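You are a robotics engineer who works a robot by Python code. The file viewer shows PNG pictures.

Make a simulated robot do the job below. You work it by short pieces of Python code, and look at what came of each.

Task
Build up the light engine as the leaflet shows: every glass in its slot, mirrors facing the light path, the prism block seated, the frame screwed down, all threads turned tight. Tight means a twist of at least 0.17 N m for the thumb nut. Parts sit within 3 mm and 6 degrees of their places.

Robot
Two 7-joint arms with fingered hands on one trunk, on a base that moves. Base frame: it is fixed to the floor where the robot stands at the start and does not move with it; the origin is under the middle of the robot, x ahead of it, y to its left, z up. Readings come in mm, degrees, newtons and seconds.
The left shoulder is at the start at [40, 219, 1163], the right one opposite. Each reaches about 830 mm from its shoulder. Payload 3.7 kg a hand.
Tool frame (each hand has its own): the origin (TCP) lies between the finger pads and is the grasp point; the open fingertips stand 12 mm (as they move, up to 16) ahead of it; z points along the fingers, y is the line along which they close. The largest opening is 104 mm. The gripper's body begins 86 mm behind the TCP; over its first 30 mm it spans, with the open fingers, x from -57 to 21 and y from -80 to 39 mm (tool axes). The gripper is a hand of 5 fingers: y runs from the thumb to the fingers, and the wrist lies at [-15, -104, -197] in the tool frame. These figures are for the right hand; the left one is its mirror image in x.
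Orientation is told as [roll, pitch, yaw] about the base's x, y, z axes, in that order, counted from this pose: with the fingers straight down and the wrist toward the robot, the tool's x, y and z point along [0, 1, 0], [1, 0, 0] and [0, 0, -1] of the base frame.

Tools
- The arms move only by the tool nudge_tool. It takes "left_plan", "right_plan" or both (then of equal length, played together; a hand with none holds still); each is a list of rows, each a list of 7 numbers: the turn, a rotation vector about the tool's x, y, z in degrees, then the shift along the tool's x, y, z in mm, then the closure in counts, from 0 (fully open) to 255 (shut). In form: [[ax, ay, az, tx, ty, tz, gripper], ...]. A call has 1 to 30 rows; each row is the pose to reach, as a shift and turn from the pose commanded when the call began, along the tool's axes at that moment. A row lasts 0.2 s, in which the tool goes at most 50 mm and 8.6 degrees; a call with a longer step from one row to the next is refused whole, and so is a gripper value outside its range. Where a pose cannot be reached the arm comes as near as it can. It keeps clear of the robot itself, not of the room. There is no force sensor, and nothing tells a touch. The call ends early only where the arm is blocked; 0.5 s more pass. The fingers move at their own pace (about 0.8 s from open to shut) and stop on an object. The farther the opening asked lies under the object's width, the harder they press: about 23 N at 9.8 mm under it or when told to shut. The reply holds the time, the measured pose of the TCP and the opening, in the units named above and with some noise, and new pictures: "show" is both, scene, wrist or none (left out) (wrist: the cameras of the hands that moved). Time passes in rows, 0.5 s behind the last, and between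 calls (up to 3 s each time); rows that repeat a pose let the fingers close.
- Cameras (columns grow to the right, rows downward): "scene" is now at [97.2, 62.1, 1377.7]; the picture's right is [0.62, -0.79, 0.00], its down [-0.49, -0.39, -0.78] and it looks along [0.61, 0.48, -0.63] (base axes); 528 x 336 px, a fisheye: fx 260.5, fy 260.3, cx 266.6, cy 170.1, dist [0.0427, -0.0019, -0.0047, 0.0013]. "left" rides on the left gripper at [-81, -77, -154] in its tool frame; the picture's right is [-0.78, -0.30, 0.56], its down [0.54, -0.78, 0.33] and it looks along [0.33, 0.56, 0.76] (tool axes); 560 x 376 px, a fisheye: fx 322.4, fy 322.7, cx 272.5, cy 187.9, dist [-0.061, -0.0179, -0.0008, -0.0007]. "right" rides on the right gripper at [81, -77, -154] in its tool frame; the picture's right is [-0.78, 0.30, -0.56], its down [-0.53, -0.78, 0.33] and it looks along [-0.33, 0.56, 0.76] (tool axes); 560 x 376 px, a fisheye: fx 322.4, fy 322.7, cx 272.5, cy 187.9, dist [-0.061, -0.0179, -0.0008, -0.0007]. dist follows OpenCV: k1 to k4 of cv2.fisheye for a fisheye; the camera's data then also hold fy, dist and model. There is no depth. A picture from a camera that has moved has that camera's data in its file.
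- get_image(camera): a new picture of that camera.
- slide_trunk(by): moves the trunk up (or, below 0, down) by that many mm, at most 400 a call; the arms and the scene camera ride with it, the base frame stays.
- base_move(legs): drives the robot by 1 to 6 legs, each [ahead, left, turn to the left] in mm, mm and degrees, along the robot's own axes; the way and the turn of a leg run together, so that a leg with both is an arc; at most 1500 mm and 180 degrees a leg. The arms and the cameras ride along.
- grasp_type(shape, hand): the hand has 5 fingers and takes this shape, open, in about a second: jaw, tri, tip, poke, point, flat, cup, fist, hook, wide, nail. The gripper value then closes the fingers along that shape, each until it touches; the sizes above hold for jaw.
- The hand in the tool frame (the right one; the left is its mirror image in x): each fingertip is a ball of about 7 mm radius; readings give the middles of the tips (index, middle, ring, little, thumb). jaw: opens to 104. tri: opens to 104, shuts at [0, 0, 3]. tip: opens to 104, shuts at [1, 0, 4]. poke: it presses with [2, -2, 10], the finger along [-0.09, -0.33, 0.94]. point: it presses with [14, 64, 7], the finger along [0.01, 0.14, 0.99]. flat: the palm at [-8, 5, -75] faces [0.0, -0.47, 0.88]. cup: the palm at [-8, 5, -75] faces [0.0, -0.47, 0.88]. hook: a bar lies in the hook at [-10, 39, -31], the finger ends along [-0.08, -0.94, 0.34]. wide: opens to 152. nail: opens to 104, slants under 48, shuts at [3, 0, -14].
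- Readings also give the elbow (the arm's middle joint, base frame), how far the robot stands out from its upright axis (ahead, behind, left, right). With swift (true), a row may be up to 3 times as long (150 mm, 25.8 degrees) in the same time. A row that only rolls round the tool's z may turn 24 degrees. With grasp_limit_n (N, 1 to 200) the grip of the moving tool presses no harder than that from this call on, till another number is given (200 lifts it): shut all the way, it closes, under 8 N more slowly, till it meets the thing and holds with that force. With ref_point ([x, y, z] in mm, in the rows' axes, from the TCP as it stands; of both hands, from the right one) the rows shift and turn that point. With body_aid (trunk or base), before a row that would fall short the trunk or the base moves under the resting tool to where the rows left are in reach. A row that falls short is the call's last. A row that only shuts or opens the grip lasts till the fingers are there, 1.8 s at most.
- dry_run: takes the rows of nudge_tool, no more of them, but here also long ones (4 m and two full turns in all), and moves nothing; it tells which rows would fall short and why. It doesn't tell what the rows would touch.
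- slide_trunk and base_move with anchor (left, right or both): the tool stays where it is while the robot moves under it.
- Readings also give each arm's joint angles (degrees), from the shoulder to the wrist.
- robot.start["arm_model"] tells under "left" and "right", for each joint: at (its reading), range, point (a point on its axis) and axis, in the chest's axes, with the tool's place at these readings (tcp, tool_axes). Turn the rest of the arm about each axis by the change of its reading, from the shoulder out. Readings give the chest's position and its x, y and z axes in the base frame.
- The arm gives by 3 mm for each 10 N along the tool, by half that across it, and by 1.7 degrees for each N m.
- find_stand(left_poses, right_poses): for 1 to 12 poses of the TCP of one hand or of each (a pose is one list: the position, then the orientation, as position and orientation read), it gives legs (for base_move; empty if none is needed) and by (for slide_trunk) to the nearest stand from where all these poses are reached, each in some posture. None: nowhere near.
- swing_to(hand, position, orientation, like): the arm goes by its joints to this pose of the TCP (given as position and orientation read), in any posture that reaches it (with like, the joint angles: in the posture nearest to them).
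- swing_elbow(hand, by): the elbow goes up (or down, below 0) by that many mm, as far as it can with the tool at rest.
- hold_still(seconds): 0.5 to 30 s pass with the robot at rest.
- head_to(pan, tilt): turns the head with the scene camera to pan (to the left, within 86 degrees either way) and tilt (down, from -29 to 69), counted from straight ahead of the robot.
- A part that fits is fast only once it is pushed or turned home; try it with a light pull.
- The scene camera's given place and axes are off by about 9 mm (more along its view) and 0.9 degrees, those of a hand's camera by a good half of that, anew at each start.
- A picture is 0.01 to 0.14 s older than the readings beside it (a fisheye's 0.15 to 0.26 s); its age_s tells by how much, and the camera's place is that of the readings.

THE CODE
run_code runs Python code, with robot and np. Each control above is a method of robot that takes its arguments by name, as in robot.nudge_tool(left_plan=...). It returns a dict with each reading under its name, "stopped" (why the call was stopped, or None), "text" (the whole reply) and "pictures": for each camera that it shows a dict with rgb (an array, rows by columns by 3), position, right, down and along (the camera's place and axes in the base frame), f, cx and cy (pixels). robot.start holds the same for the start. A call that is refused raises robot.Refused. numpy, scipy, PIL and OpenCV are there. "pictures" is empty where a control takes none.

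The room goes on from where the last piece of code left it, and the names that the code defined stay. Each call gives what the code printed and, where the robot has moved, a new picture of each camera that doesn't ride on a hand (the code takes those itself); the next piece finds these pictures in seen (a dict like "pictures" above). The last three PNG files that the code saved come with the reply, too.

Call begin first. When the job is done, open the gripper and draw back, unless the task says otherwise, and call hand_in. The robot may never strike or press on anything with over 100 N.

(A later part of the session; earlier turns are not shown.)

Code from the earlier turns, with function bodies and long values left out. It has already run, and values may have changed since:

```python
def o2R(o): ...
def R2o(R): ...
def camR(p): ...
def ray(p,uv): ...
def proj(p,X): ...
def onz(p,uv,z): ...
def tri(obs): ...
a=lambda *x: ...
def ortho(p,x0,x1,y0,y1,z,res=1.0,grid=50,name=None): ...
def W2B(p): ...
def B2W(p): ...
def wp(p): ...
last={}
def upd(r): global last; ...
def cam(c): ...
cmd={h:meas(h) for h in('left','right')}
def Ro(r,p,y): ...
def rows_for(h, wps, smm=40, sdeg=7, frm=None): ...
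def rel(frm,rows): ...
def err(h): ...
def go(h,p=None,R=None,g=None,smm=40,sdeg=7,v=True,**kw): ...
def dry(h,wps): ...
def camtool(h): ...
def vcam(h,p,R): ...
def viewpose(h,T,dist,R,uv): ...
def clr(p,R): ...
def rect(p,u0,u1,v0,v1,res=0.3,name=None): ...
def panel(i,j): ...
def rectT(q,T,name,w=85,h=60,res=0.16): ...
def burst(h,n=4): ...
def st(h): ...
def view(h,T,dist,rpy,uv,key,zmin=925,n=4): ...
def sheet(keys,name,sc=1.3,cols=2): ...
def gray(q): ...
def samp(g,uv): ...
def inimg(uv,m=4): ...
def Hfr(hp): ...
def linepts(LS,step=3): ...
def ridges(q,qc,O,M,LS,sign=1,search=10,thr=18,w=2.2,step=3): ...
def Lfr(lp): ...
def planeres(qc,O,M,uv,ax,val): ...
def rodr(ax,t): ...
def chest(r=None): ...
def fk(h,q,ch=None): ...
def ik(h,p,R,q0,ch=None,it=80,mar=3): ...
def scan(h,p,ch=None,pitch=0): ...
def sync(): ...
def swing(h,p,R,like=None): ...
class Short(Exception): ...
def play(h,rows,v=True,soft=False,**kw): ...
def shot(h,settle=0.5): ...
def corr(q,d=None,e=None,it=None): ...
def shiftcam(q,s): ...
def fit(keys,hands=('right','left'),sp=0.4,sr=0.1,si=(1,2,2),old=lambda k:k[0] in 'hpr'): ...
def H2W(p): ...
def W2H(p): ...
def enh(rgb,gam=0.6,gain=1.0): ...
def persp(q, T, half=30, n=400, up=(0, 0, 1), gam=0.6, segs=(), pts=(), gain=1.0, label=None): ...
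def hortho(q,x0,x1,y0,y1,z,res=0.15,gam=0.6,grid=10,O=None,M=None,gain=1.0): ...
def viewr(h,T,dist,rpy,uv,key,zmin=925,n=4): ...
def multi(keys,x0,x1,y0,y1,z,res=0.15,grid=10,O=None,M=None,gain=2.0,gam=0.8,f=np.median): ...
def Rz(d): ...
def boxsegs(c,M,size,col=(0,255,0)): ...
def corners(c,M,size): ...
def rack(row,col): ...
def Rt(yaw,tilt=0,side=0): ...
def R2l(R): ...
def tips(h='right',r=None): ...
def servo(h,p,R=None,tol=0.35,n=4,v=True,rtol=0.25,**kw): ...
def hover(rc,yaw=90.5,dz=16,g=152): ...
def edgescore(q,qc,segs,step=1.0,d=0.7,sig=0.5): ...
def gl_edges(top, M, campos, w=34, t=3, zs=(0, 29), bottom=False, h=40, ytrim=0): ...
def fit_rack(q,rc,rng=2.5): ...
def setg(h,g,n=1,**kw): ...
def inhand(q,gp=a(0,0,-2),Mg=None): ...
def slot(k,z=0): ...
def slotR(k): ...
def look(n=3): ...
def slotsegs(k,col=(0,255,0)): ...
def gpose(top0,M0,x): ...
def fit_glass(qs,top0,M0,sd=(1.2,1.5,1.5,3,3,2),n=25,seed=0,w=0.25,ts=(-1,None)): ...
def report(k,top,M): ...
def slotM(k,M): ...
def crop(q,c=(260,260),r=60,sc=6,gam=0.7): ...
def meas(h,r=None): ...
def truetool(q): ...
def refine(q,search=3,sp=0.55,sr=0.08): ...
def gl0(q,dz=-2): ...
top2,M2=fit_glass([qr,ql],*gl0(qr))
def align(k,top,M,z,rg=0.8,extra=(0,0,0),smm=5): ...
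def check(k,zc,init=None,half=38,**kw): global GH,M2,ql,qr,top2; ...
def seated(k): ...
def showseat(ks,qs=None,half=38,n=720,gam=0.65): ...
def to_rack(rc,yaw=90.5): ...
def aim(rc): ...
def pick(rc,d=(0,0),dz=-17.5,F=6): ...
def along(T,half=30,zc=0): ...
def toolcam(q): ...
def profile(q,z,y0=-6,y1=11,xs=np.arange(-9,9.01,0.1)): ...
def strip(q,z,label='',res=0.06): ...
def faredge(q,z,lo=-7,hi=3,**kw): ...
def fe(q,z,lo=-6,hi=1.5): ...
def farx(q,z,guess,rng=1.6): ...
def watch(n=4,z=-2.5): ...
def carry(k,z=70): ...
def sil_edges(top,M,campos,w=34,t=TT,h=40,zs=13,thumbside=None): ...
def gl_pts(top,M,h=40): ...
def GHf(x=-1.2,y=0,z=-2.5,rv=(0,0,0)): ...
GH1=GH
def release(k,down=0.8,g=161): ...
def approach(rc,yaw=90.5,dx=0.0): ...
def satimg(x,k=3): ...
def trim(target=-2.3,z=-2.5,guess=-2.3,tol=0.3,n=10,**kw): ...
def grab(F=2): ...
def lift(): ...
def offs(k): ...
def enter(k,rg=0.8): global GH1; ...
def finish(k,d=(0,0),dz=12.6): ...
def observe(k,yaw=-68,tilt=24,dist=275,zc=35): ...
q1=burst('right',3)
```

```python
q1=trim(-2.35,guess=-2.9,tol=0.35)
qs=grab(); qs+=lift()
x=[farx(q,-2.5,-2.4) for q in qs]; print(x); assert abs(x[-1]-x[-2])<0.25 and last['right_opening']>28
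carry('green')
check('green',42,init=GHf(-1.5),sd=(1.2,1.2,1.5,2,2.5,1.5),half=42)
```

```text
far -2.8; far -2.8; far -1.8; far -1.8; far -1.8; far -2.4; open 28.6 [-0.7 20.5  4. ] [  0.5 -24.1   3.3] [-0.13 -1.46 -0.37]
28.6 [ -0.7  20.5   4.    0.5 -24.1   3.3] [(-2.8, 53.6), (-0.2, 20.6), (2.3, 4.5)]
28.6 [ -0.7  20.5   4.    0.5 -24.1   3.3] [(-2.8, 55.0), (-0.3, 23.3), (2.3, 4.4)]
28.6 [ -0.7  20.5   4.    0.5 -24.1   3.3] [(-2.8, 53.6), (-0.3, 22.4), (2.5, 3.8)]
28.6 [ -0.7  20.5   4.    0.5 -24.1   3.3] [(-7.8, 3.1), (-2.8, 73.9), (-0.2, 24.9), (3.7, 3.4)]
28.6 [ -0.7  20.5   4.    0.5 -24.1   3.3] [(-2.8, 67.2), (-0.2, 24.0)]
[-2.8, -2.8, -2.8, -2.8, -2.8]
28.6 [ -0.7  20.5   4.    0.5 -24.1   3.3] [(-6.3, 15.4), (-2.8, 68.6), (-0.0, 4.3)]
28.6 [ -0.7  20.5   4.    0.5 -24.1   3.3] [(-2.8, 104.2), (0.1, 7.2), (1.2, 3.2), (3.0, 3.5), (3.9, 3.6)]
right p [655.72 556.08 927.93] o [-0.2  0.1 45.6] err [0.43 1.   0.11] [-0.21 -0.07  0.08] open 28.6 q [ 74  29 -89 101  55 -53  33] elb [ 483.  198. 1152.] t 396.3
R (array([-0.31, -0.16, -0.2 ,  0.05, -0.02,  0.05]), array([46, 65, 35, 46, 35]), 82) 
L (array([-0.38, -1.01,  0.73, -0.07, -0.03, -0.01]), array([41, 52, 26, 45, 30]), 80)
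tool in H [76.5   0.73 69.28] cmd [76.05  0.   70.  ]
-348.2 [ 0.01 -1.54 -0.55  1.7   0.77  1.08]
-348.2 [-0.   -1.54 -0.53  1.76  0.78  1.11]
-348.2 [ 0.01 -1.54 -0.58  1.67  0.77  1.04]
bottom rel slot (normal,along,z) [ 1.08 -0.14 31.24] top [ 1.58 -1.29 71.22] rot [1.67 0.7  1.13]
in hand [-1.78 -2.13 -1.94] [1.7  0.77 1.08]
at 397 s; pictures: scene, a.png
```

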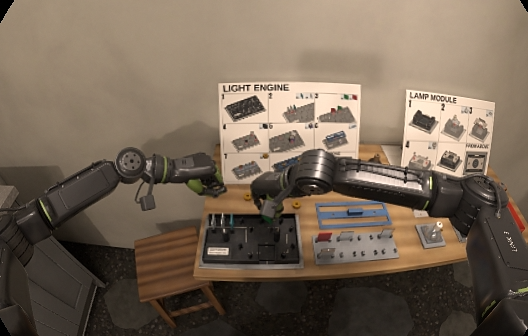

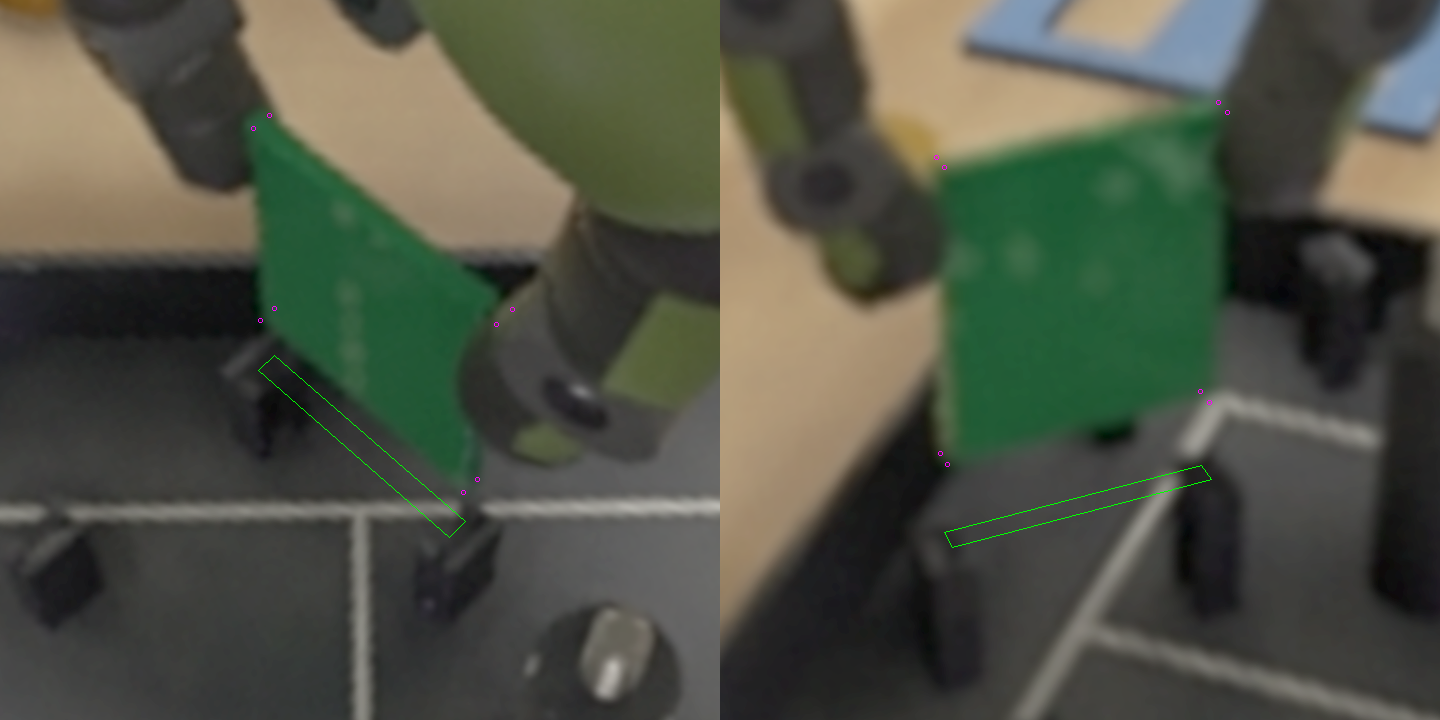

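```python
enter('green',rg=0.5)
```

```text
right p [656.93 557.18 921.63] o [-0.3  0.5 45. ] err [2.09 0.67 1.57] [ 0.27 -0.2   0.04] open 28.6 q [ 73  29 -89 100  54 -54  34] elb [ 481.  202. 1149.] t 397.9
R (array([-0.59,  0.69,  0.25,  0.08,  0.02, -0.03]), array([47, 62, 35, 47, 35]), 81) 
L (array([-0.39, -1.  ,  0.7 , -0.07, -0.03, -0.  ]), array([40, 46, 26, 45, 30]), 79)
tool in H [76.49  1.58 61.84] cmd [75.62  1.43 62.24]
-327.5 [ 0.   -0.09  0.43  0.62  0.03  1.08]
-327.5 [ 0.01 -0.07  0.43  0.64 -0.02  1.09]
-327.5 [-0.02 -0.1   0.46  0.53  0.04  0.95]
bottom rel slot (normal,along,z) [ 0.68  0.25 24.25] top [ 0.97 -1.01 64.23] rot [1.81 0.38 1.67]
in hand [-1.81 -2.45 -2.36] [2.33 0.8  2.15]
right p [655.5  557.13 919.13] o [-0.4  1.2 44.5] err [ 0.94  0.08 -0.17] [ 0.18 -0.07  0.05] open 28.6 q [ 73  28 -89 100  54 -54  34] elb [ 484.  207. 1149.] t 399.3
R (array([-0.9 ,  0.63,  0.18,  0.06, -0.03,  0.04]), array([46, 61, 35, 44, 35]), 80) 
L (array([-0.42, -0.94,  0.68, -0.07, -0.03, -0.01]), array([40, 46, 26, 45, 30]), 78)
tool in H [76.42  2.35 60.82] cmd [75.35  1.98 61.48]
-324.1 [-0.08  0.22  0.67 -0.    0.07  0.76]
-324.1 [-0.1   0.19  0.68 -0.14  0.08  0.66]
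-324.1 [-0.1   0.18  0.69 -0.15  0.07  0.67]
bottom rel slot (normal,along,z) [-0.02  0.28 23.5 ] top [ 0.27  0.02 63.5 ] rot [0.38 0.42 0.85]
in hand [-1.73 -1.93 -2.62] [1.7  0.83 1.83]
right p [655.46 557.44 907.63] o [-0.4  1.2 44.5] err [ 0.89  0.4  -1.17] [ 0.18 -0.07  0.05] open 28.7 q [ 72  28 -90  99  53 -54  34] elb [ 484.  207. 1141.] t 402.1
28.7 [ -0.7  20.5   4.    0.5 -24.1   3.3] [(-6.7, 13.2), (-5.0, 13.0), (-3.1, 21.4), (0.2, 10.7)]
R (array([-0.37, -0.57,  0.07,  0.06,  0.  ,  0.02]), array([46, 51, 35, 45, 35]), 79) 
L (array([-0.41, -1.02,  0.71, -0.08, -0.02, -0.  ]), array([41, 39, 26, 45, 30]), 84)
tool in H [76.08  2.93 50.19] cmd [75.35  1.98 50.98]
-307.9 [-0.02  1.    1.27 -3.09 -0.48 -0.7 ]
-307.8 [-0.09  0.94  1.43 -3.07 -0.53 -0.76]
-307.6 [ 0.04  0.88  1.29 -2.62 -0.59 -0.11]
bottom rel slot (normal,along,z) [-0.46  0.22 13.49] top [-0.49  2.05 53.45] rot [-2.63 -0.07 -0.54]
in hand [-1.58 -0.09 -3.25] [-1.39  0.27  0.39]
at 404 s; pictures: scene, a.png
```

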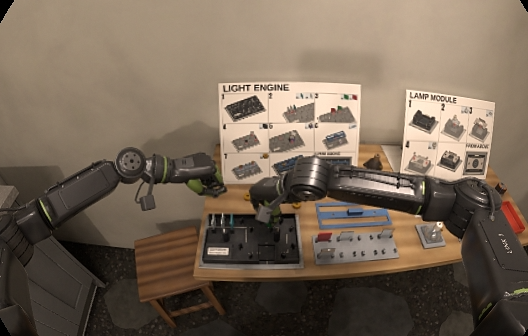

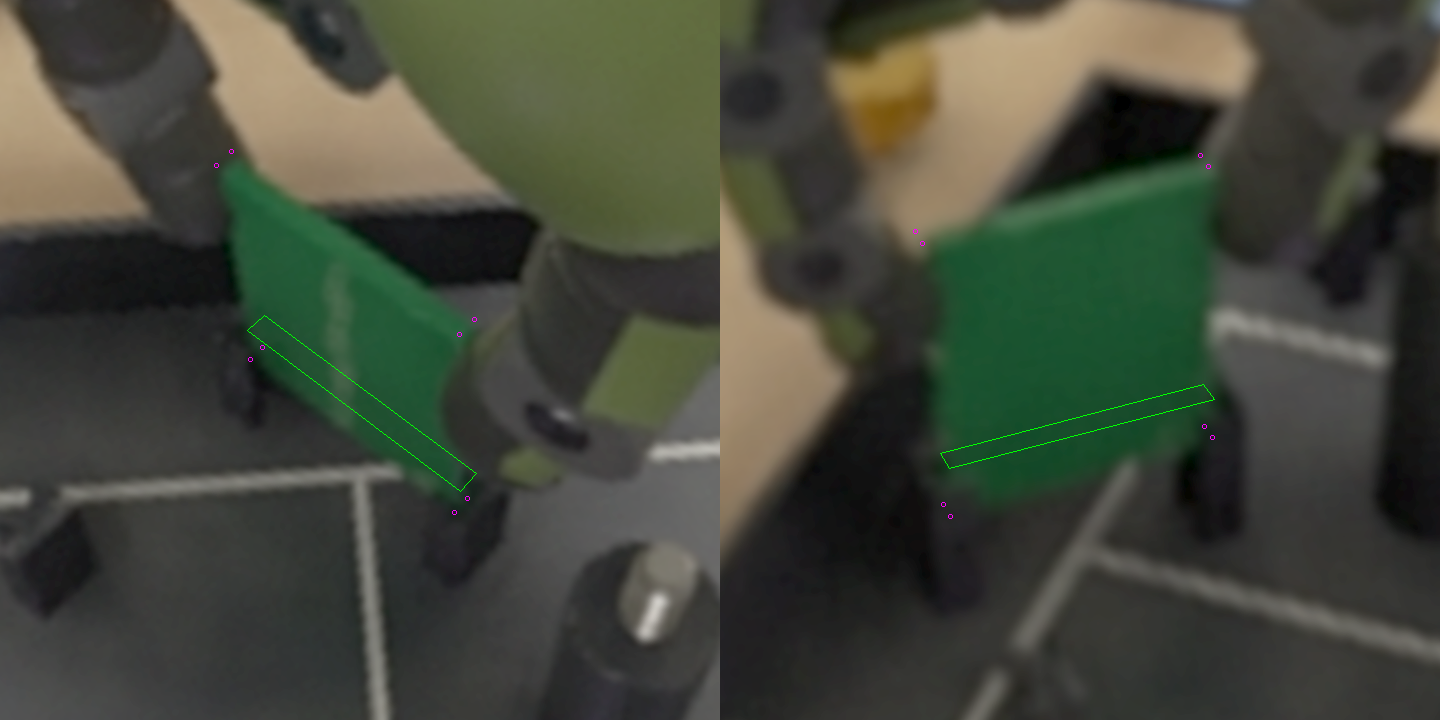

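```python
qs=finish('green',(0,-0.5),12.4)
```

```text
right p [654.61 556.68 895.93] o [-0.4  1.2 44.5] err [ 0.04  0.13 -0.47] [ 0.18 -0.07  0.05] open 28.7 q [ 70  28 -90  98  52 -52  34] elb [ 480.  205. 1138.] t 405.7
28.6 [ -0.7  20.5   4.    0.5 -24.1   3.3] [(-3.3, 44.7), (-0.1, 11.0)]
open 39.8 [ 0.2 26.1  4.9] [  0.  -26.6   3.3] [-0.12 -0.24 -0.47]
R (array([-0.75,  0.05,  0.16,  0.02, -0.05, -0.02]), array([46, 59, 35, 45, 35]), 88) 
L (array([-0.4 , -1.04,  0.68, -0.08, -0.03, -0.01]), array([41, 31, 26, 45, 30]), 84)
at 412 s; pictures: scene, a.png
```

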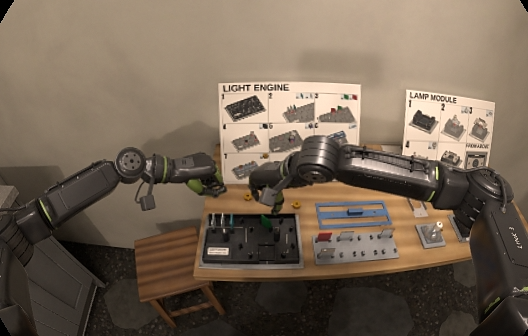

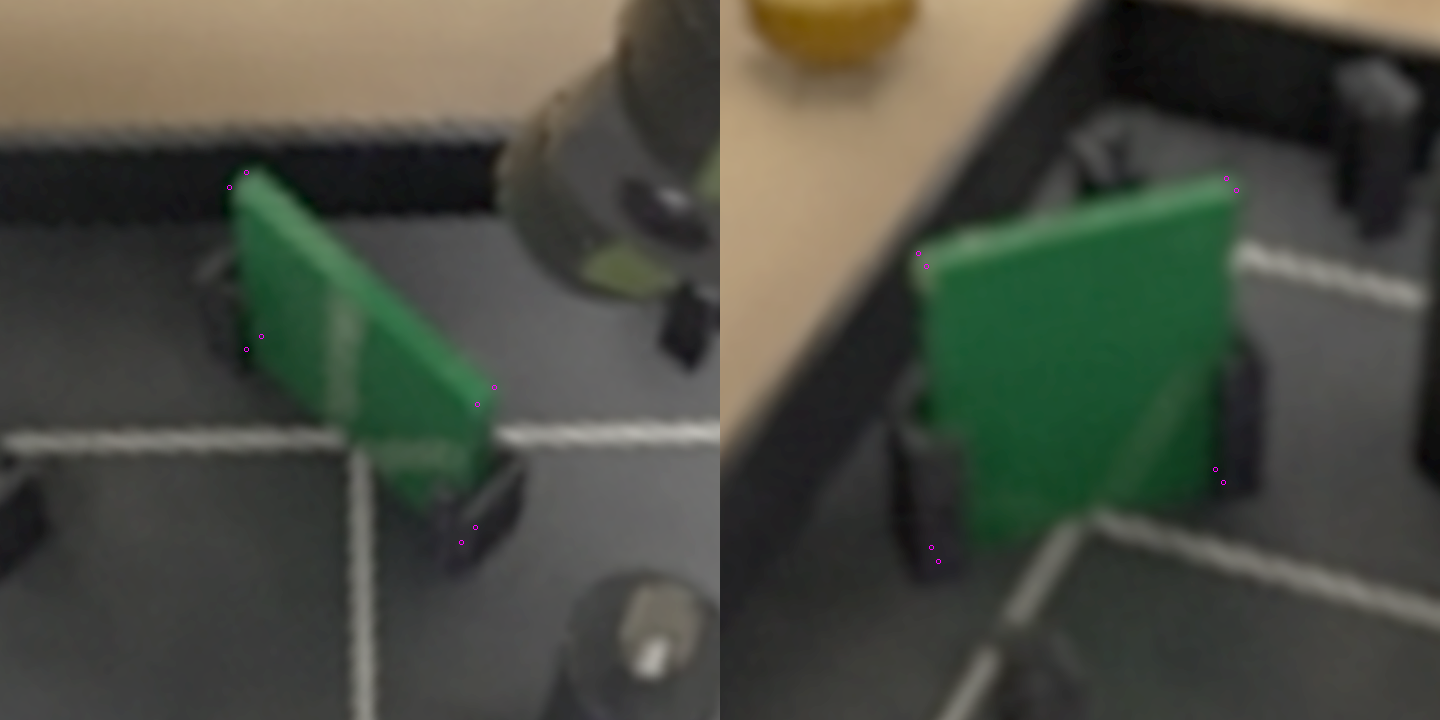

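```python
q=approach((1,0))
observe('red',dist=285)
go('right',cmd['right'][0]+a(0.3,0,-17),smm=4)
q1=burst('right',3); print(fe(q1,-2.5,-7,3)); sheet([strip(q1,-2.5)],'a.png',1,1)
```

```text
right p [610.15 409.53 910.03] o [-0.2 -0.1 90.7] err [-0.44 -1.06 -0.97] [ 0.1 -0.2  0.2] open 42.1 q [ 70  50 -85  96 106 -56 -55] elb [ 412.  107. 1159.] t 417.2
[(-2.4, 36.9), (0.2, 21.5), (2.0, 3.9)]
[691.52 720.26 959.25] [ 0.31 -0.72 -0.62]
left p [693.05 720.7  959.38] o [ -0.5 -24.2 -67.7] err [1.53 0.44 0.14] [-0.36  0.35  0.1 ] open 95.9 q [ 59  55 -70  89 125 -41 -64] elb [ 380. 1024. 1136.] t 419.1
right p [610.18 410.84 893.83] o [-0.2 -0.1 90.7] err [-0.7   0.25 -0.17] [ 0.1 -0.2  0.2] open 42.1 q [ 68  49 -85  95 105 -55 -57] elb [ 415.  109. 1151.] t 420.4
[(-1.8, 47.8), (0.8, 25.5)]
at 421 s; pictures: scene, b.png, a.png
```

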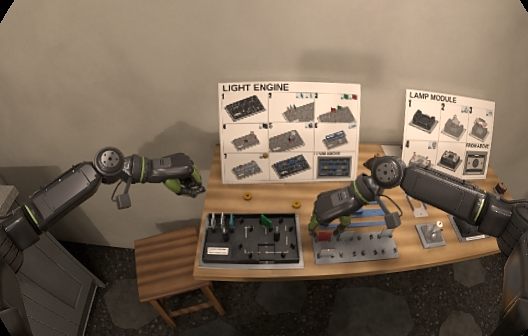

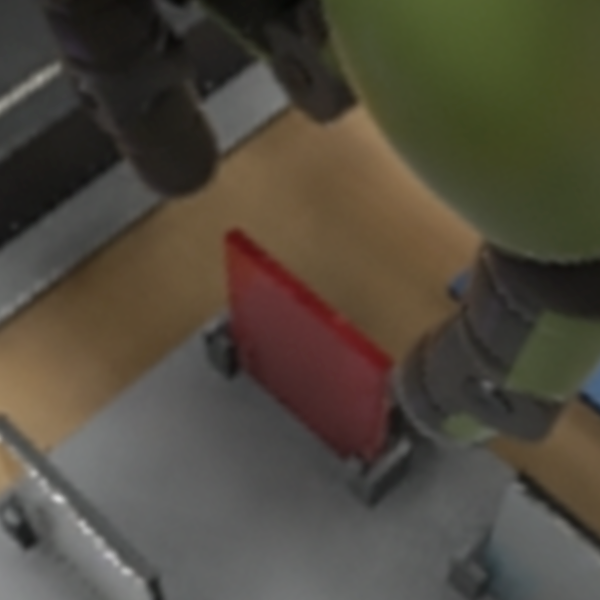

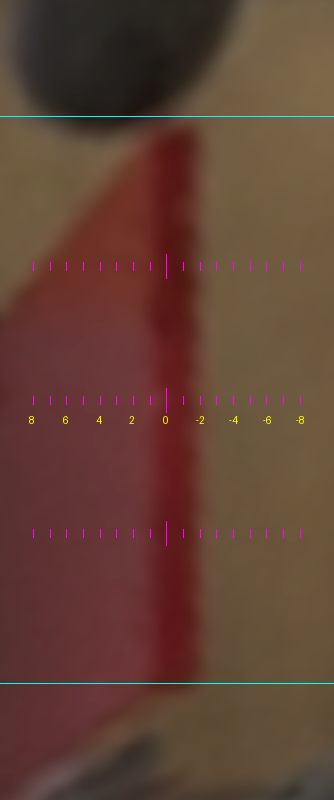

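```python
q1=trim(-2.35,guess=-1.8,tol=0.35)
qs=grab(); qs+=lift()
x=[farx(q,-2.5,-2.4) for q in qs]; print(x); assert abs(x[-1]-x[-2])<0.25 and last['right_opening']>28
carry('red')
check('red',42,init=GHf(-1.5),sd=(1.2,1.2,1.5,1.2,2.5,1.5),half=42)
```

```text
far -1.6; far -1.6; far -1.6; far -2.6; open 32.5 [ 0.2 22.3  4.1] [  0.  -22.5   3.2] [ 0.81 -0.32 -0.27]
32.4 [  0.2  22.3   4.1   0.  -22.5   3.2] [(-3.0, 49.2), (-0.5, 25.4), (1.0, 3.3)]
32.4 [  0.2  22.3   4.1   0.  -22.5   3.2] [(-2.9, 53.7), (-0.4, 25.1)]
32.4 [  0.2  22.3   4.1   0.  -22.5   3.2] [(-3.0, 48.8), (-0.3, 23.6), (3.0, 3.3)]
32.4 [  0.2  22.3   4.1   0.  -22.5   3.2] [(-5.6, 4.8), (-4.5, 4.9), (-3.0, 57.4), (-0.4, 32.3)]
32.4 [  0.2  22.3   4.1   0.  -22.5   3.2] [(-5.9, 5.5), (-4.7, 6.0), (-3.0, 60.8), (-0.4, 34.2)]
[-3.0, -2.9, -3.0, -3.0, -3.0]
32.4 [  0.2  22.3   4.1   0.  -22.5   3.2] [(-7.1, 6.9), (-5.2, 13.2), (-3.1, 63.4), (-1.6, 9.6), (0.1, 5.9), (2.2, 3.9)]
32.4 [  0.2  22.3   4.1   0.  -22.5   3.2] [(-7.3, 14.2), (-5.0, 6.7), (-3.0, 55.5), (-0.4, 16.7), (1.7, 3.8), (2.8, 6.3)]
right p [656.06 606.51 927.53] o [-0.2  0.1 45.5] err [ 1.24 -0.61 -0.29] [-0.21 -0.07 -0.02] open 32.4 q [ 75  21 -91  96  53 -54  38] elb [ 502.  242. 1154.] t 439.9
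R (array([ 0.65,  0.62,  0.53, -0.03,  0.04, -0.04]), array([27, 60,  0, 43, 35]), 49) 
L (array([-0.12, -0.06,  0.25, -0.07,  0.03,  0.04]), array([39, 20, 26, 45, 23]), 54)
tool in H [77.18 51.97 69.63] cmd [76.05 52.05 70.  ]
-340.2 [-0.24 -0.42  0.28 -0.28  0.92  0.69]
-340.2 [-0.25 -0.42  0.28 -0.32  0.93  0.67]
-340.2 [-0.23 -0.4   0.26 -0.3   0.91  0.67]
bottom rel slot (normal,along,z) [ 1.9   0.11 32.41] top [ 2.43  0.43 72.4 ] rot [-0.46  0.75  0.62]
in hand [-1.58 -0.32 -2.77] [-0.28  0.92  0.69]
at 441 s; pictures: scene, a.png
```

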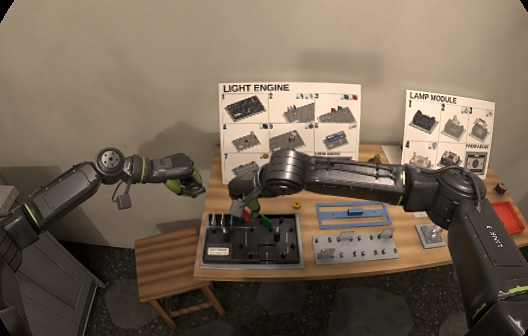

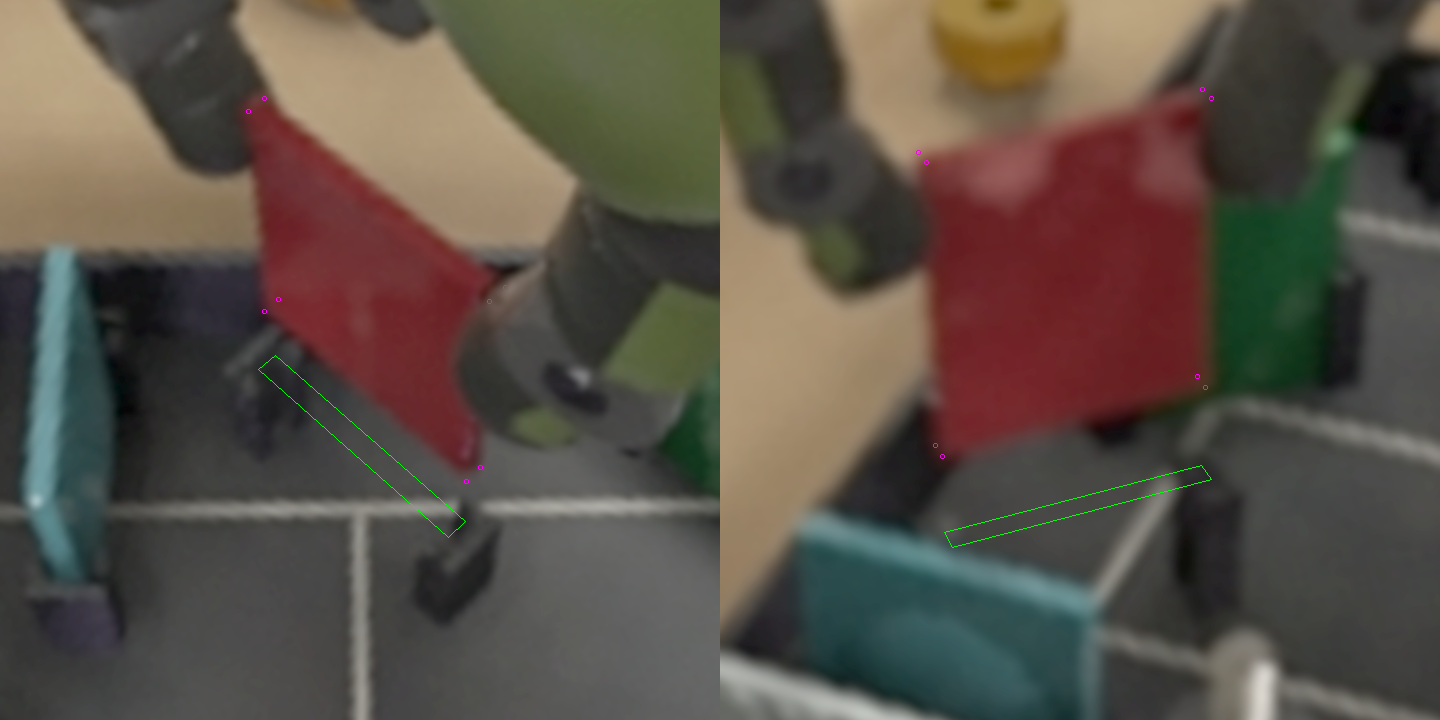

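```python
enter('red',rg=0.7)
```

```text
right p [653.21 608.75 918.73] o [-0.5 -0.1 45. ] err [ 0.21  0.27 -0.16] [-0.14  0.17 -0.09] open 32.4 q [ 74  20 -91  96  51 -54  40] elb [ 498.  244. 1148.] t 441.8
R (array([-0.55,  1.06,  0.04, -0.03, -0.03, -0.06]), array([25, 59,  0, 36, 35]), 54) 
L (array([-0.14, -0.09,  0.24, -0.07,  0.03,  0.05]), array([39, 15, 26, 44, 22]), 51)
tool in H [74.56 53.84 60.5 ] cmd [74.24 53.43 61.07]
-313.6 [ 0.04  0.33  0.29 -0.19  0.09  0.75]
-313.6 [ 0.05  0.35  0.26 -0.21  0.08  0.74]
-313.6 [ 0.02  0.34  0.33 -0.2   0.08  0.75]
bottom rel slot (normal,along,z) [-1.06  0.   23.57] top [-0.69  0.27 63.57] rot [-0.38  0.53  0.88]
in hand [-1.65  0.08 -3.06] [-0.46  1.01  1.44]
right p [655.27 607.77 917.63] o [-0.9 -0.3 45. ] err [ 1.83 -0.18 -1.18] [-0.25 -0.06  0.17] open 32.4 q [ 74  20 -91  96  50 -54  40] elb [ 498.  244. 1148.] t 443.2
R (array([-0.5 ,  1.05,  0.46, -0.01,  0.03, -0.03]), array([24, 57,  0, 37, 35]), 53) 
L (array([-0.14, -0.05,  0.25, -0.06,  0.03,  0.04]), array([39, 17, 25, 45, 22]), 54)
tool in H [76.01 53.64 60.35] cmd [74.68 52.89 60.99]
-321.4 [-0.06  0.33  0.37 -1.    0.11  0.44]
-321.4 [ 0.01  0.44  0.26 -1.28  0.18  0.34]
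-321.3 [ 0.02  0.45  0.24 -1.27  0.16  0.39]
bottom rel slot (normal,along,z) [ 0.25  0.74 23.51] top [ 0.36  1.42 63.51] rot [-0.97  0.17  0.54]
in hand [-1.55  0.36 -3.13] [-1.28  1.02  1.14]
right p [653.6  606.96 918.63] o [-0.5 -0.5 44.6] err [ 0.84 -0.62 -0.16] [ 0.    0.32 -0.07] open 32.4 q [ 73  21 -91  96  50 -54  41] elb [ 498.  242. 1147.] t 444.8
R (array([-1.32, -0.33, -0.04,  0.03, -0.06,  0.02]), array([24, 55,  0, 37, 35]), 54) 
L (array([-0.11, -0.06,  0.25, -0.06,  0.03,  0.04]), array([39, 15, 25, 44, 22]), 54)
tool in H [74.37 52.33 60.13] cmd [74.   52.52 60.97]
-317.1 [ 0.16  0.59 -0.08 -0.97  0.18  0.3 ]
-317.0 [ 0.15  0.59 -0.07 -0.97  0.17  0.28]
-317.0 [ 0.17  0.59 -0.09 -0.98  0.18  0.29]
bottom rel slot (normal,along,z) [-0.06 -0.85 22.84] top [ 0.39 -0.44 62.83] rot [-0.58  0.65 -0.02]
in hand [-1.79  0.61 -2.68] [-1.25  1.09  1.  ]
right p [654.17 607.87 919.53] o [-0.8 -0.9 44.6] err [ 1.11 -0.14  0.08] [ 0.08  0.09 -0.08] open 32.4 q [ 74  21 -91  97  49 -54  41] elb [ 498.  244. 1149.] t 446.2
Traceback (most recent call last):
  File "code83", line 2, in <module>
    enter('red',rg=0.7)
    ~~~~~^^^^^^^^^^^^^^
  File "code75", line 11, in enter
    else: raise Short('not centred')
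          ^^^^^^^^^^^^^^^^^^^^^^^^^^
Short: not centred
at 446 s; pictures: scene, a.png
```

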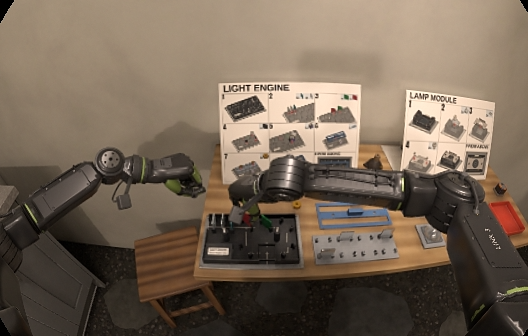

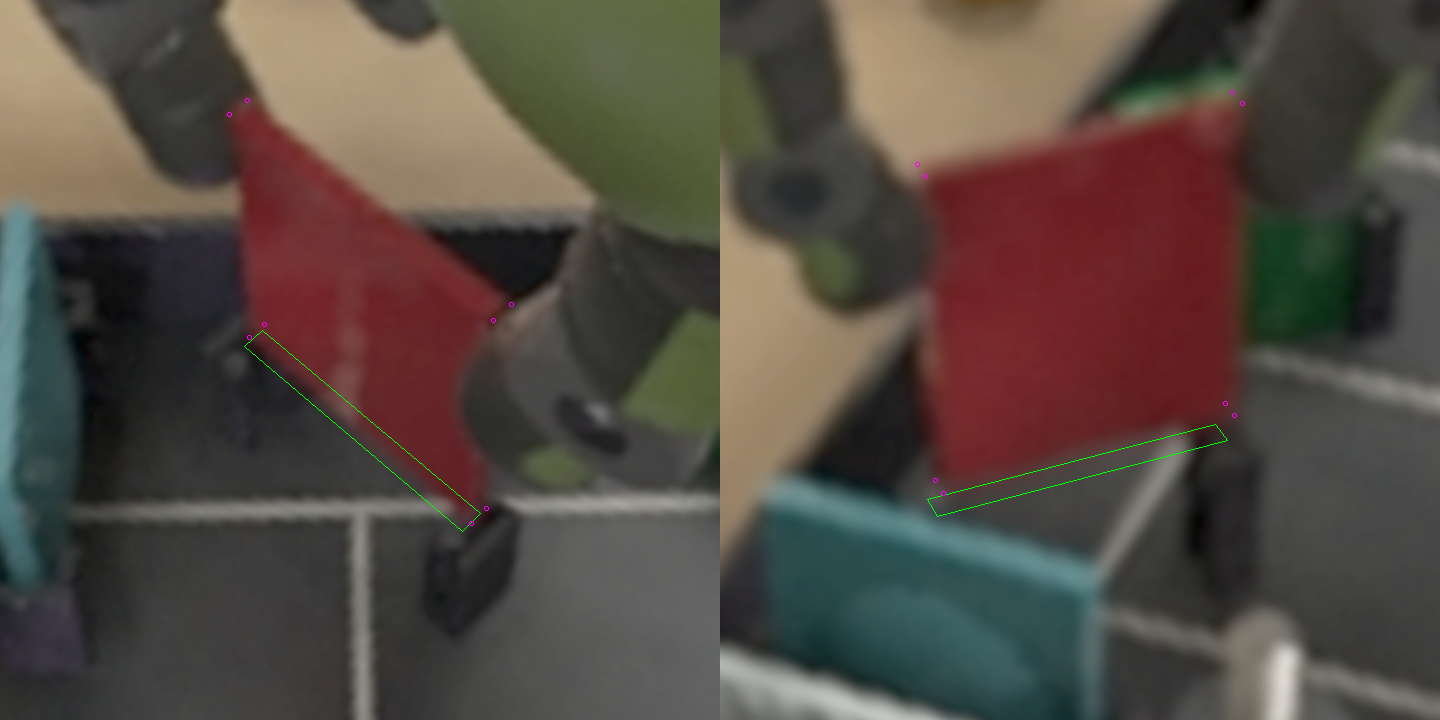

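```python
def enter2(k,tol=0.8):
    for i in range(4):
        check(k,35,init=GH1,sd=(.7,.7,1,1.2,1.2,1)); o=offs(k)
        if abs(o[0])<tol and abs(o[1])<tol+.1: break
        align(k,top2,M2,23.5,rg=0.0,extra=(o[0]*.45,o[1]*.45,0))
    else: raise Short('not centred')
    go('right',cmd['right'][0]+a(0,0,-(o[2]-13)),smm=1.5); watch(1)
    check(k,30,init=GH1,sd=(.7,.7,1.5,1.2,1.2,1),half=42)
def enter(k,rg=0.7):
    global GH1
    GH1=GH; align(k,top2,M2,23.5,rg=rg); enter2(k)
enter2('red')
```

```text
R (array([ 0.22,  0.29,  0.88, -0.02, -0.02, -0.  ]), array([24, 57,  0, 38, 35]), 54) 
L (array([-0.15, -0.05,  0.24, -0.07,  0.03,  0.04]), array([39, 15, 26, 44, 22]), 53)
tool in H [74.68 53.48 61.17] cmd [74.3  52.95 61.63]
-320.8 [-0.15  0.08  0.59 -0.45  0.12  0.75]
-320.7 [-0.15  0.07  0.61 -0.47  0.12  0.74]
-320.7 [-0.16  0.07  0.61 -0.48  0.12  0.73]
bottom rel slot (normal,along,z) [-0.67  0.02 24.55] top [-0.55 -0.13 64.55] rot [0.21 0.17 0.41]
in hand [-1.48 -0.09 -3.36] [-0.72  1.04  1.44]
right p [654.56 607.8  907.83] o [-0.8 -0.9 44.6] err [ 1.5  -0.21 -0.06] [ 0.08  0.09 -0.08] open 32.4 q [ 73  20 -93  96  48 -53  42] elb [ 497.  242. 1146.] t 449.1
32.4 [  0.2  22.3   4.1   0.  -22.5   3.2] [(-7.2, 10.7), (-5.6, 9.1), (-3.5, 21.2), (-2.2, 19.1), (-0.7, 5.2), (0.3, 3.4), (2.2, 3.0)]
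R (array([-0.02,  0.36,  1.05,  0.03,  0.04,  0.07]), array([23, 42,  0, 34, 35]), 58) 
L (array([-0.14, -0.04,  0.26, -0.07,  0.04,  0.04]), array([39, 12, 23, 43, 22]), 59)
tool in H [74.97 53.05 49.84] cmd [74.3  52.95 50.08]
-315.8 [-0.07  0.39  0.55 -0.24  1.2   1.29]
-315.8 [-0.07  0.39  0.55 -0.22  1.2   1.31]
-315.8 [-0.02  0.36  0.48 -0.5   1.22  1.29]
bottom rel slot (normal,along,z) [-0.47  0.31 13.19] top [ 0.41  0.03 53.18] rot [0.41 1.26 0.96]
in hand [-1.93  0.17 -3.31] [-0.51  2.12  1.98]
at 451 s; pictures: scene, a.png
```

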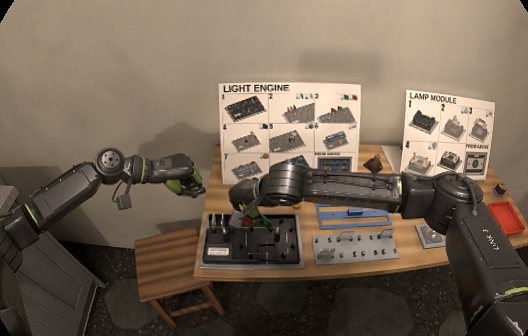

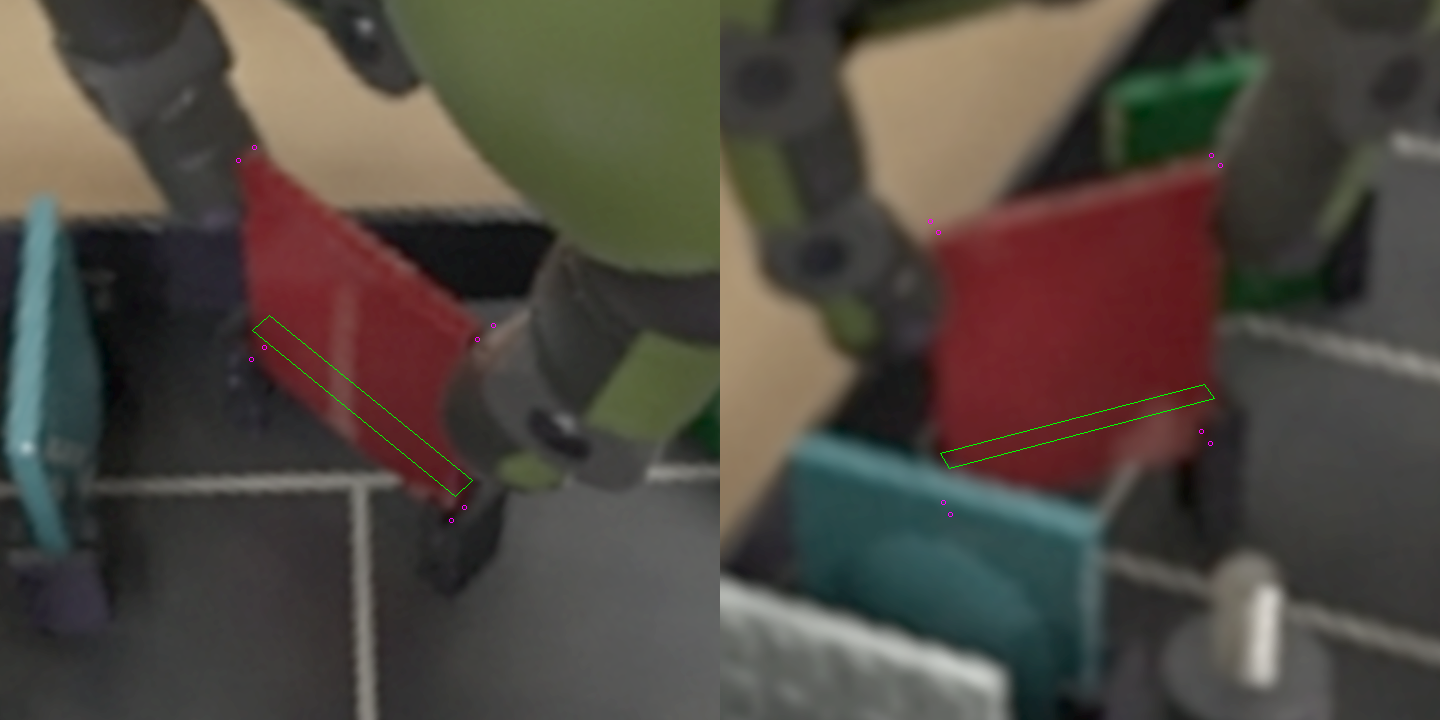

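```python
qs=finish('red',(0,0),12.4)
```

```text
right p [652.41 608.29 895.93] o [-0.7 -0.9 44.6] err [-0.65  0.28  0.44] [ 0.15  0.16 -0.08] open 32.4 q [ 72  20 -93  95  47 -52  42] elb [ 497.  246. 1137.] t 452.6
32.4 [  0.2  22.3   4.1   0.  -22.5   3.2] [(-3.5, 48.1), (-0.2, 5.9)]
open 37.9 [-0.8 26.2  4.1] [ -1.  -26.3   3.3] [-0.49 -0.56 -1.36]
R (array([ 0.22, -0.73,  0.55,  0.1 , -0.03, -0.11]), array([29, 55,  0, 45, 35]), 70) 
L (array([-0.1 , -0.05,  0.23, -0.06,  0.03,  0.04]), array([39,  7, 25, 45, 24]), 53)
at 459 s; pictures: scene, a.png
```

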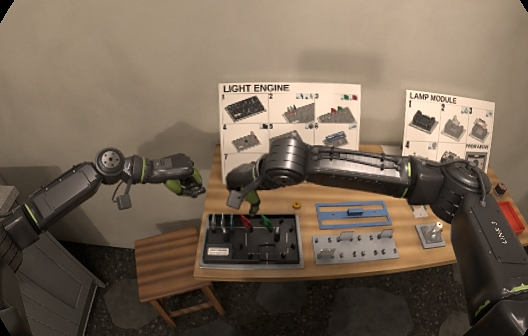

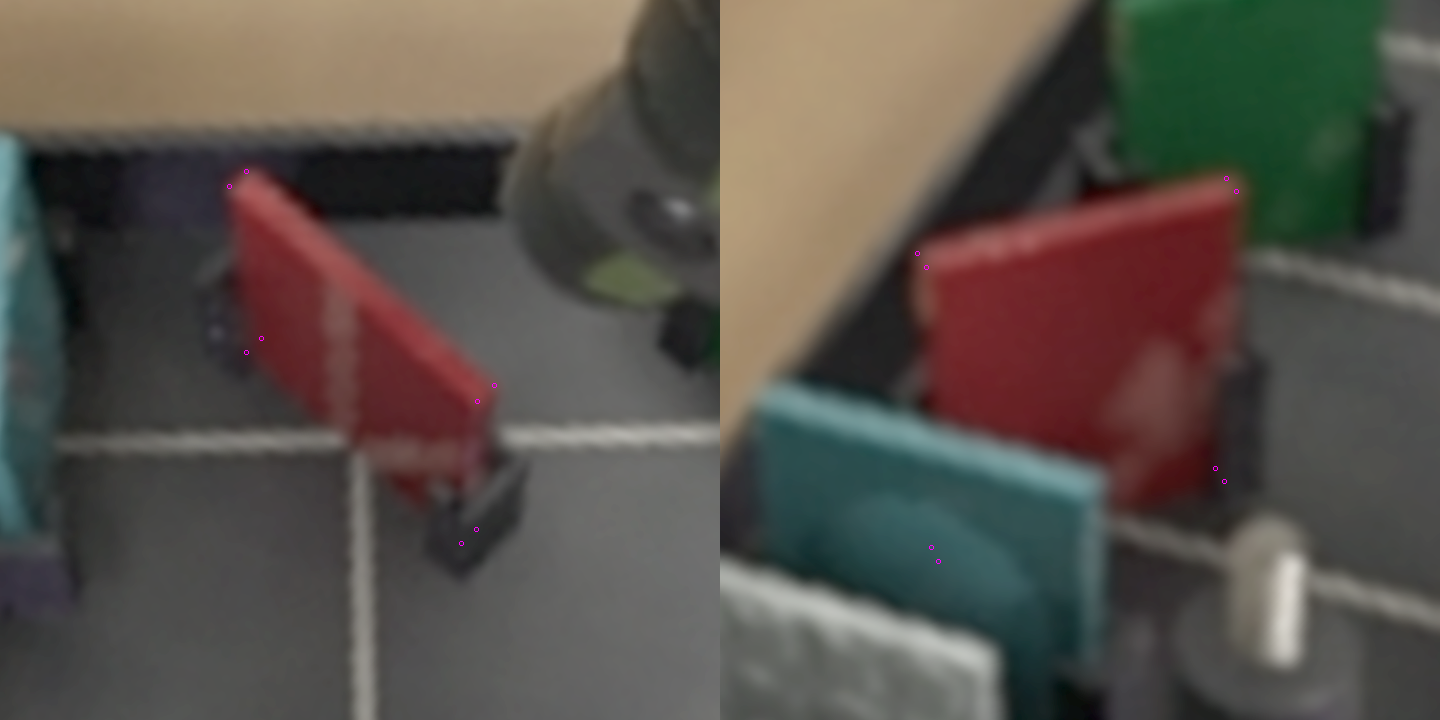

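```python
go('right',a(620,480,995),Ro(0,0,30))
for rc in[(1,3),(1,1),(0,0)]:
    T=rack(*rc); print(rc,dry('right',[(T+a(0,0,100),Ro(0,0,0)),(T+a(0,0,100),Ro(0,0,-45)),(T+a(0,0,90),Ro(0,0,-89.5)),(T,Ro(0,0,-89.5))])[:260])
    print(ik('right',T,Ro(0,0,-89.5),[80,20,-95,110,60,-105,150])[:2])
print(dry('right',[(slot('C',125),slotR('C')),(slot('C',36),slotR('C'))])[:200],ik('right',slot('C',36),slotR('C'),[80,20,-95,110,60,-105,150])[:2])
print(dry('right',[(slot('B',125),slotR('B')),(slot('B',36),slotR('B'))])[:200])
```

```text
right p [620.7  480.58 994.83] o [ 0.2 -0.2 30.3] err [ 0.7   0.58 -0.17] [ 0.27 -0.07  0.3 ] open 39.0 q [ 81  44 -87 120  54 -66  53] elb [ 449.  129. 1191.] t 460.6
(1, 3) every row is in reach
right fingertips at the last pose, as now bent (base frame): [[568.0, 315.0, 889.0], [553.0, 343.0, 941.0], [537.0, 343.0, 949.0], [525.0, 342.0, 955.0], [558.0, 367.0, 890.0]]
(True, array([  83.42,   46.49, -107.07,  103.  ,   61.3 , -101.99,  149.89]))
(1, 1) every row is in reach
right fingertips at the last pose, as now bent (base frame): [[546.0, 429.0, 889.0], [532.0, 457.0, 941.0], [515.0, 457.0, 949.0], [503.0, 456.0, 955.0], [536.0, 481.0, 890.0]]
(True, array([  87.99,   26.9 , -113.16,   98.55,   73.67, -102.13,  163.85]))
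(0, 0) right hand would fall short: row 4 (row 4: joint 3, 7 at its end (1 is at the shoulder); short by 12.0 mm and 1.0 degrees; another posture of the arm reaches the last pose; with body_aid the robot looks for a place from which the rows are in reach)
right finge
(np.False_, array([  84.34,   20.31, -109.32,  103.66,   76.46, -107.75,  169.  ]))
every row is in reach
right fingertips at the last pose, as now bent (base frame): [[505.0, 582.0, 888.0], [475.0, 591.0, 940.0], [463.0, 580.0, 948.0], [456.0, 570.0, 954.0], [461.0, 612.0, 889.0]] (True, array([  85.56,   10.73, -112.24,  107.64,   57.33, -100.45,  146.3 ]))
every row is in reach
right fingertips at the last pose, as now bent (base frame): [[478.0, 720.0, 888.0], [469.0, 690.0, 940.0], [481.0, 679.0, 948.0], [490.0, 671.0, 954.0], [449.0, 676.0, 889.0]]
at 461 s; pictures: scene
```

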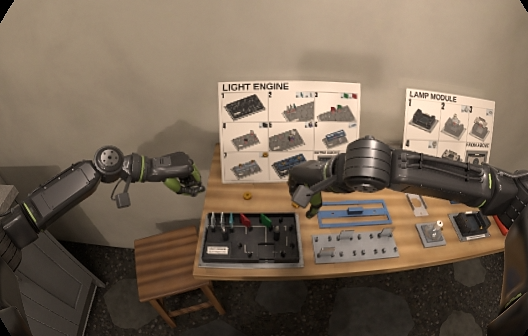

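```python
q=approach((0,0))
observe('A',dist=290)
go('right',cmd['right'][0]+a(0.3,0,-17),smm=4)
q1=burst('right',3); print(fe(q1,-2.5,-7,3)); sheet([strip(q1,-2.5)],'a.png',1,1)
```

```text
right p [565.53 410.04 910.43] o [-0.2 -0.1 90.7] err [ 1.25 -0.15 -0.57] [ 0.1 -0.2  0.2] open 41.8 q [ 70  56 -88 108 102 -52 -49] elb [ 391.   88. 1163.] t 465.7
[(-2.0, 49.2), (-0.2, 71.3), (1.6, 3.2), (3.1, 3.5)]
[690.92 619.76 962.36] [ 0.31 -0.72 -0.62]
left p [691.89 618.79 963.38] o [ -0.4 -24.2 -67.7] err [ 0.97 -0.96  1.02] [-0.32  0.26  0.14] open 95.9 q [ 67  46 -81  93 113 -30 -46] elb [ 426.  988. 1140.] t 467.6
right p [565.31 409.37 894.03] o [ 0.  -0.2 90.7] err [ 0.72 -0.82  0.03] [0.2 0.  0.2] open 41.8 q [ 71  55 -91 106 103 -50 -51] elb [ 394.   87. 1161.] t 468.9
[(-1.4, 59.7), (0.5, 67.8)]
at 469 s; pictures: scene, b.png, a.png
```

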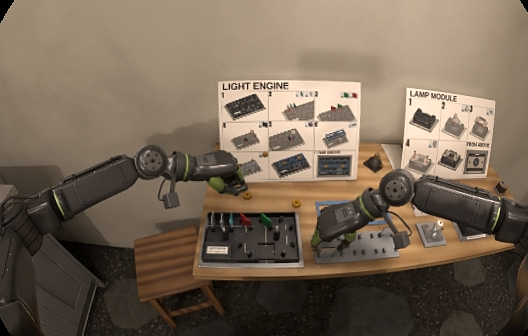

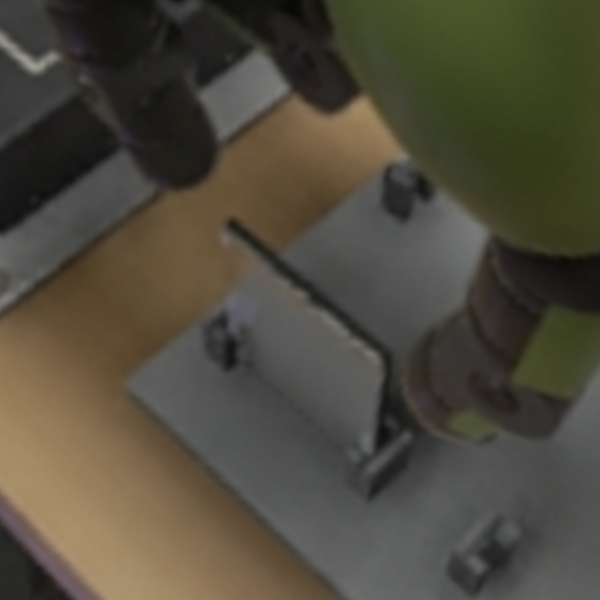

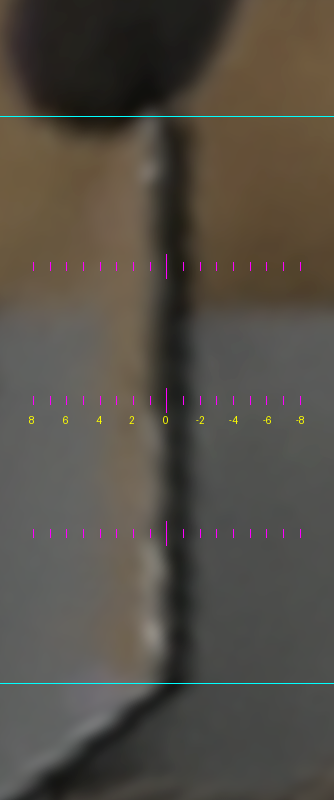

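```python
q1=trim(-2.4,guess=-1.5,tol=0.3,rng=1.3)
qs=grab(); qs+=lift()
x=[farx(q,-2.5,-2.6,1.2) for q in qs]; print(x); assert abs(x[-1]-x[-2])<0.25 and last['right_opening']>28
carry('A')
check('A',42,init=GHf(-1.5),sd=(1.0,1.2,1.2,1.2,2,1.2),half=42)
```

```text
far -1.5; far -1.9; far -2.5; open 30.7 [-0.3 21.3  4. ] [ -0.2 -24.8   3. ] [ 1.48 -0.7  -0.17]
30.8 [ -0.3  21.3   4.   -0.2 -24.8   3. ] [(-2.7, 64.9), (-0.9, 83.4), (1.8, 6.2), (2.9, 8.0)]
30.8 [ -0.3  21.3   4.   -0.2 -24.8   3. ] [(-2.7, 60.0), (-0.9, 75.7), (1.9, 6.1), (3.0, 7.1)]
30.8 [ -0.3  21.3   4.   -0.2 -24.8   3. ] [(-2.7, 59.5), (-0.9, 74.6), (2.0, 7.0), (3.2, 7.0)]
30.7 [ -0.3  21.3   4.   -0.2 -24.8   3. ] [(-2.7, 70.4), (-0.8, 90.1), (2.1, 7.8), (3.6, 7.3)]
30.7 [ -0.3  21.3   4.   -0.2 -24.8   3. ] [(-7.4, 4.2), (-2.7, 64.4), (-0.8, 81.0), (1.8, 6.8)]
[-2.7, -2.7, -2.7, -2.7, -2.7]
30.7 [ -0.3  21.3   4.   -0.2 -24.8   3. ] [(-4.9, 16.5), (-2.8, 83.5), (-1.1, 73.5), (0.4, 35.5), (3.5, 4.8)]
30.7 [ -0.3  21.3   4.   -0.2 -24.8   3. ] [(-5.7, 3.1), (-4.4, 7.3), (-2.7, 137.2), (-1.1, 97.2), (0.2, 58.4), (2.2, 5.3), (3.6, 5.3)]
right p [657.21 502.26 927.73] o [ 0.   0.  45.3] err [ 1.45 -0.77 -0.09] [ 0.    0.   -0.22] open 30.7 q [ 78  38 -94 104  60 -48  30] elb [ 463.  156. 1170.] t 487.1
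R (array([-1.28,  0.12, -0.13,  0.05, -0.01,  0.11]), array([46, 58, 35, 48, 34]), 105) 
L (array([ 0.35,  0.34,  0.37, -0.14, -0.12,  0.05]), array([42, 32, 26, 47, 32]), 82)
tool in H [ 76.7  -51.59  69.31] cmd [ 76.05 -52.05  70.  ]
-374.5 [-0.02 -0.29 -0.71  0.09  1.29  0.38]
-374.5 [-0.02 -0.29 -0.69  0.12  1.29  0.39]
-374.5 [-0.02 -0.29 -0.71  0.06  1.29  0.39]
bottom rel slot (normal,along,z) [ 1.14  0.58 31.1 ] top [ 2.07  0.46 71.09] rot [0.18 1.34 0.34]
in hand [-1.93 -0.32 -1.79] [0.09 1.29 0.38]
at 488 s; pictures: scene, a.png
```

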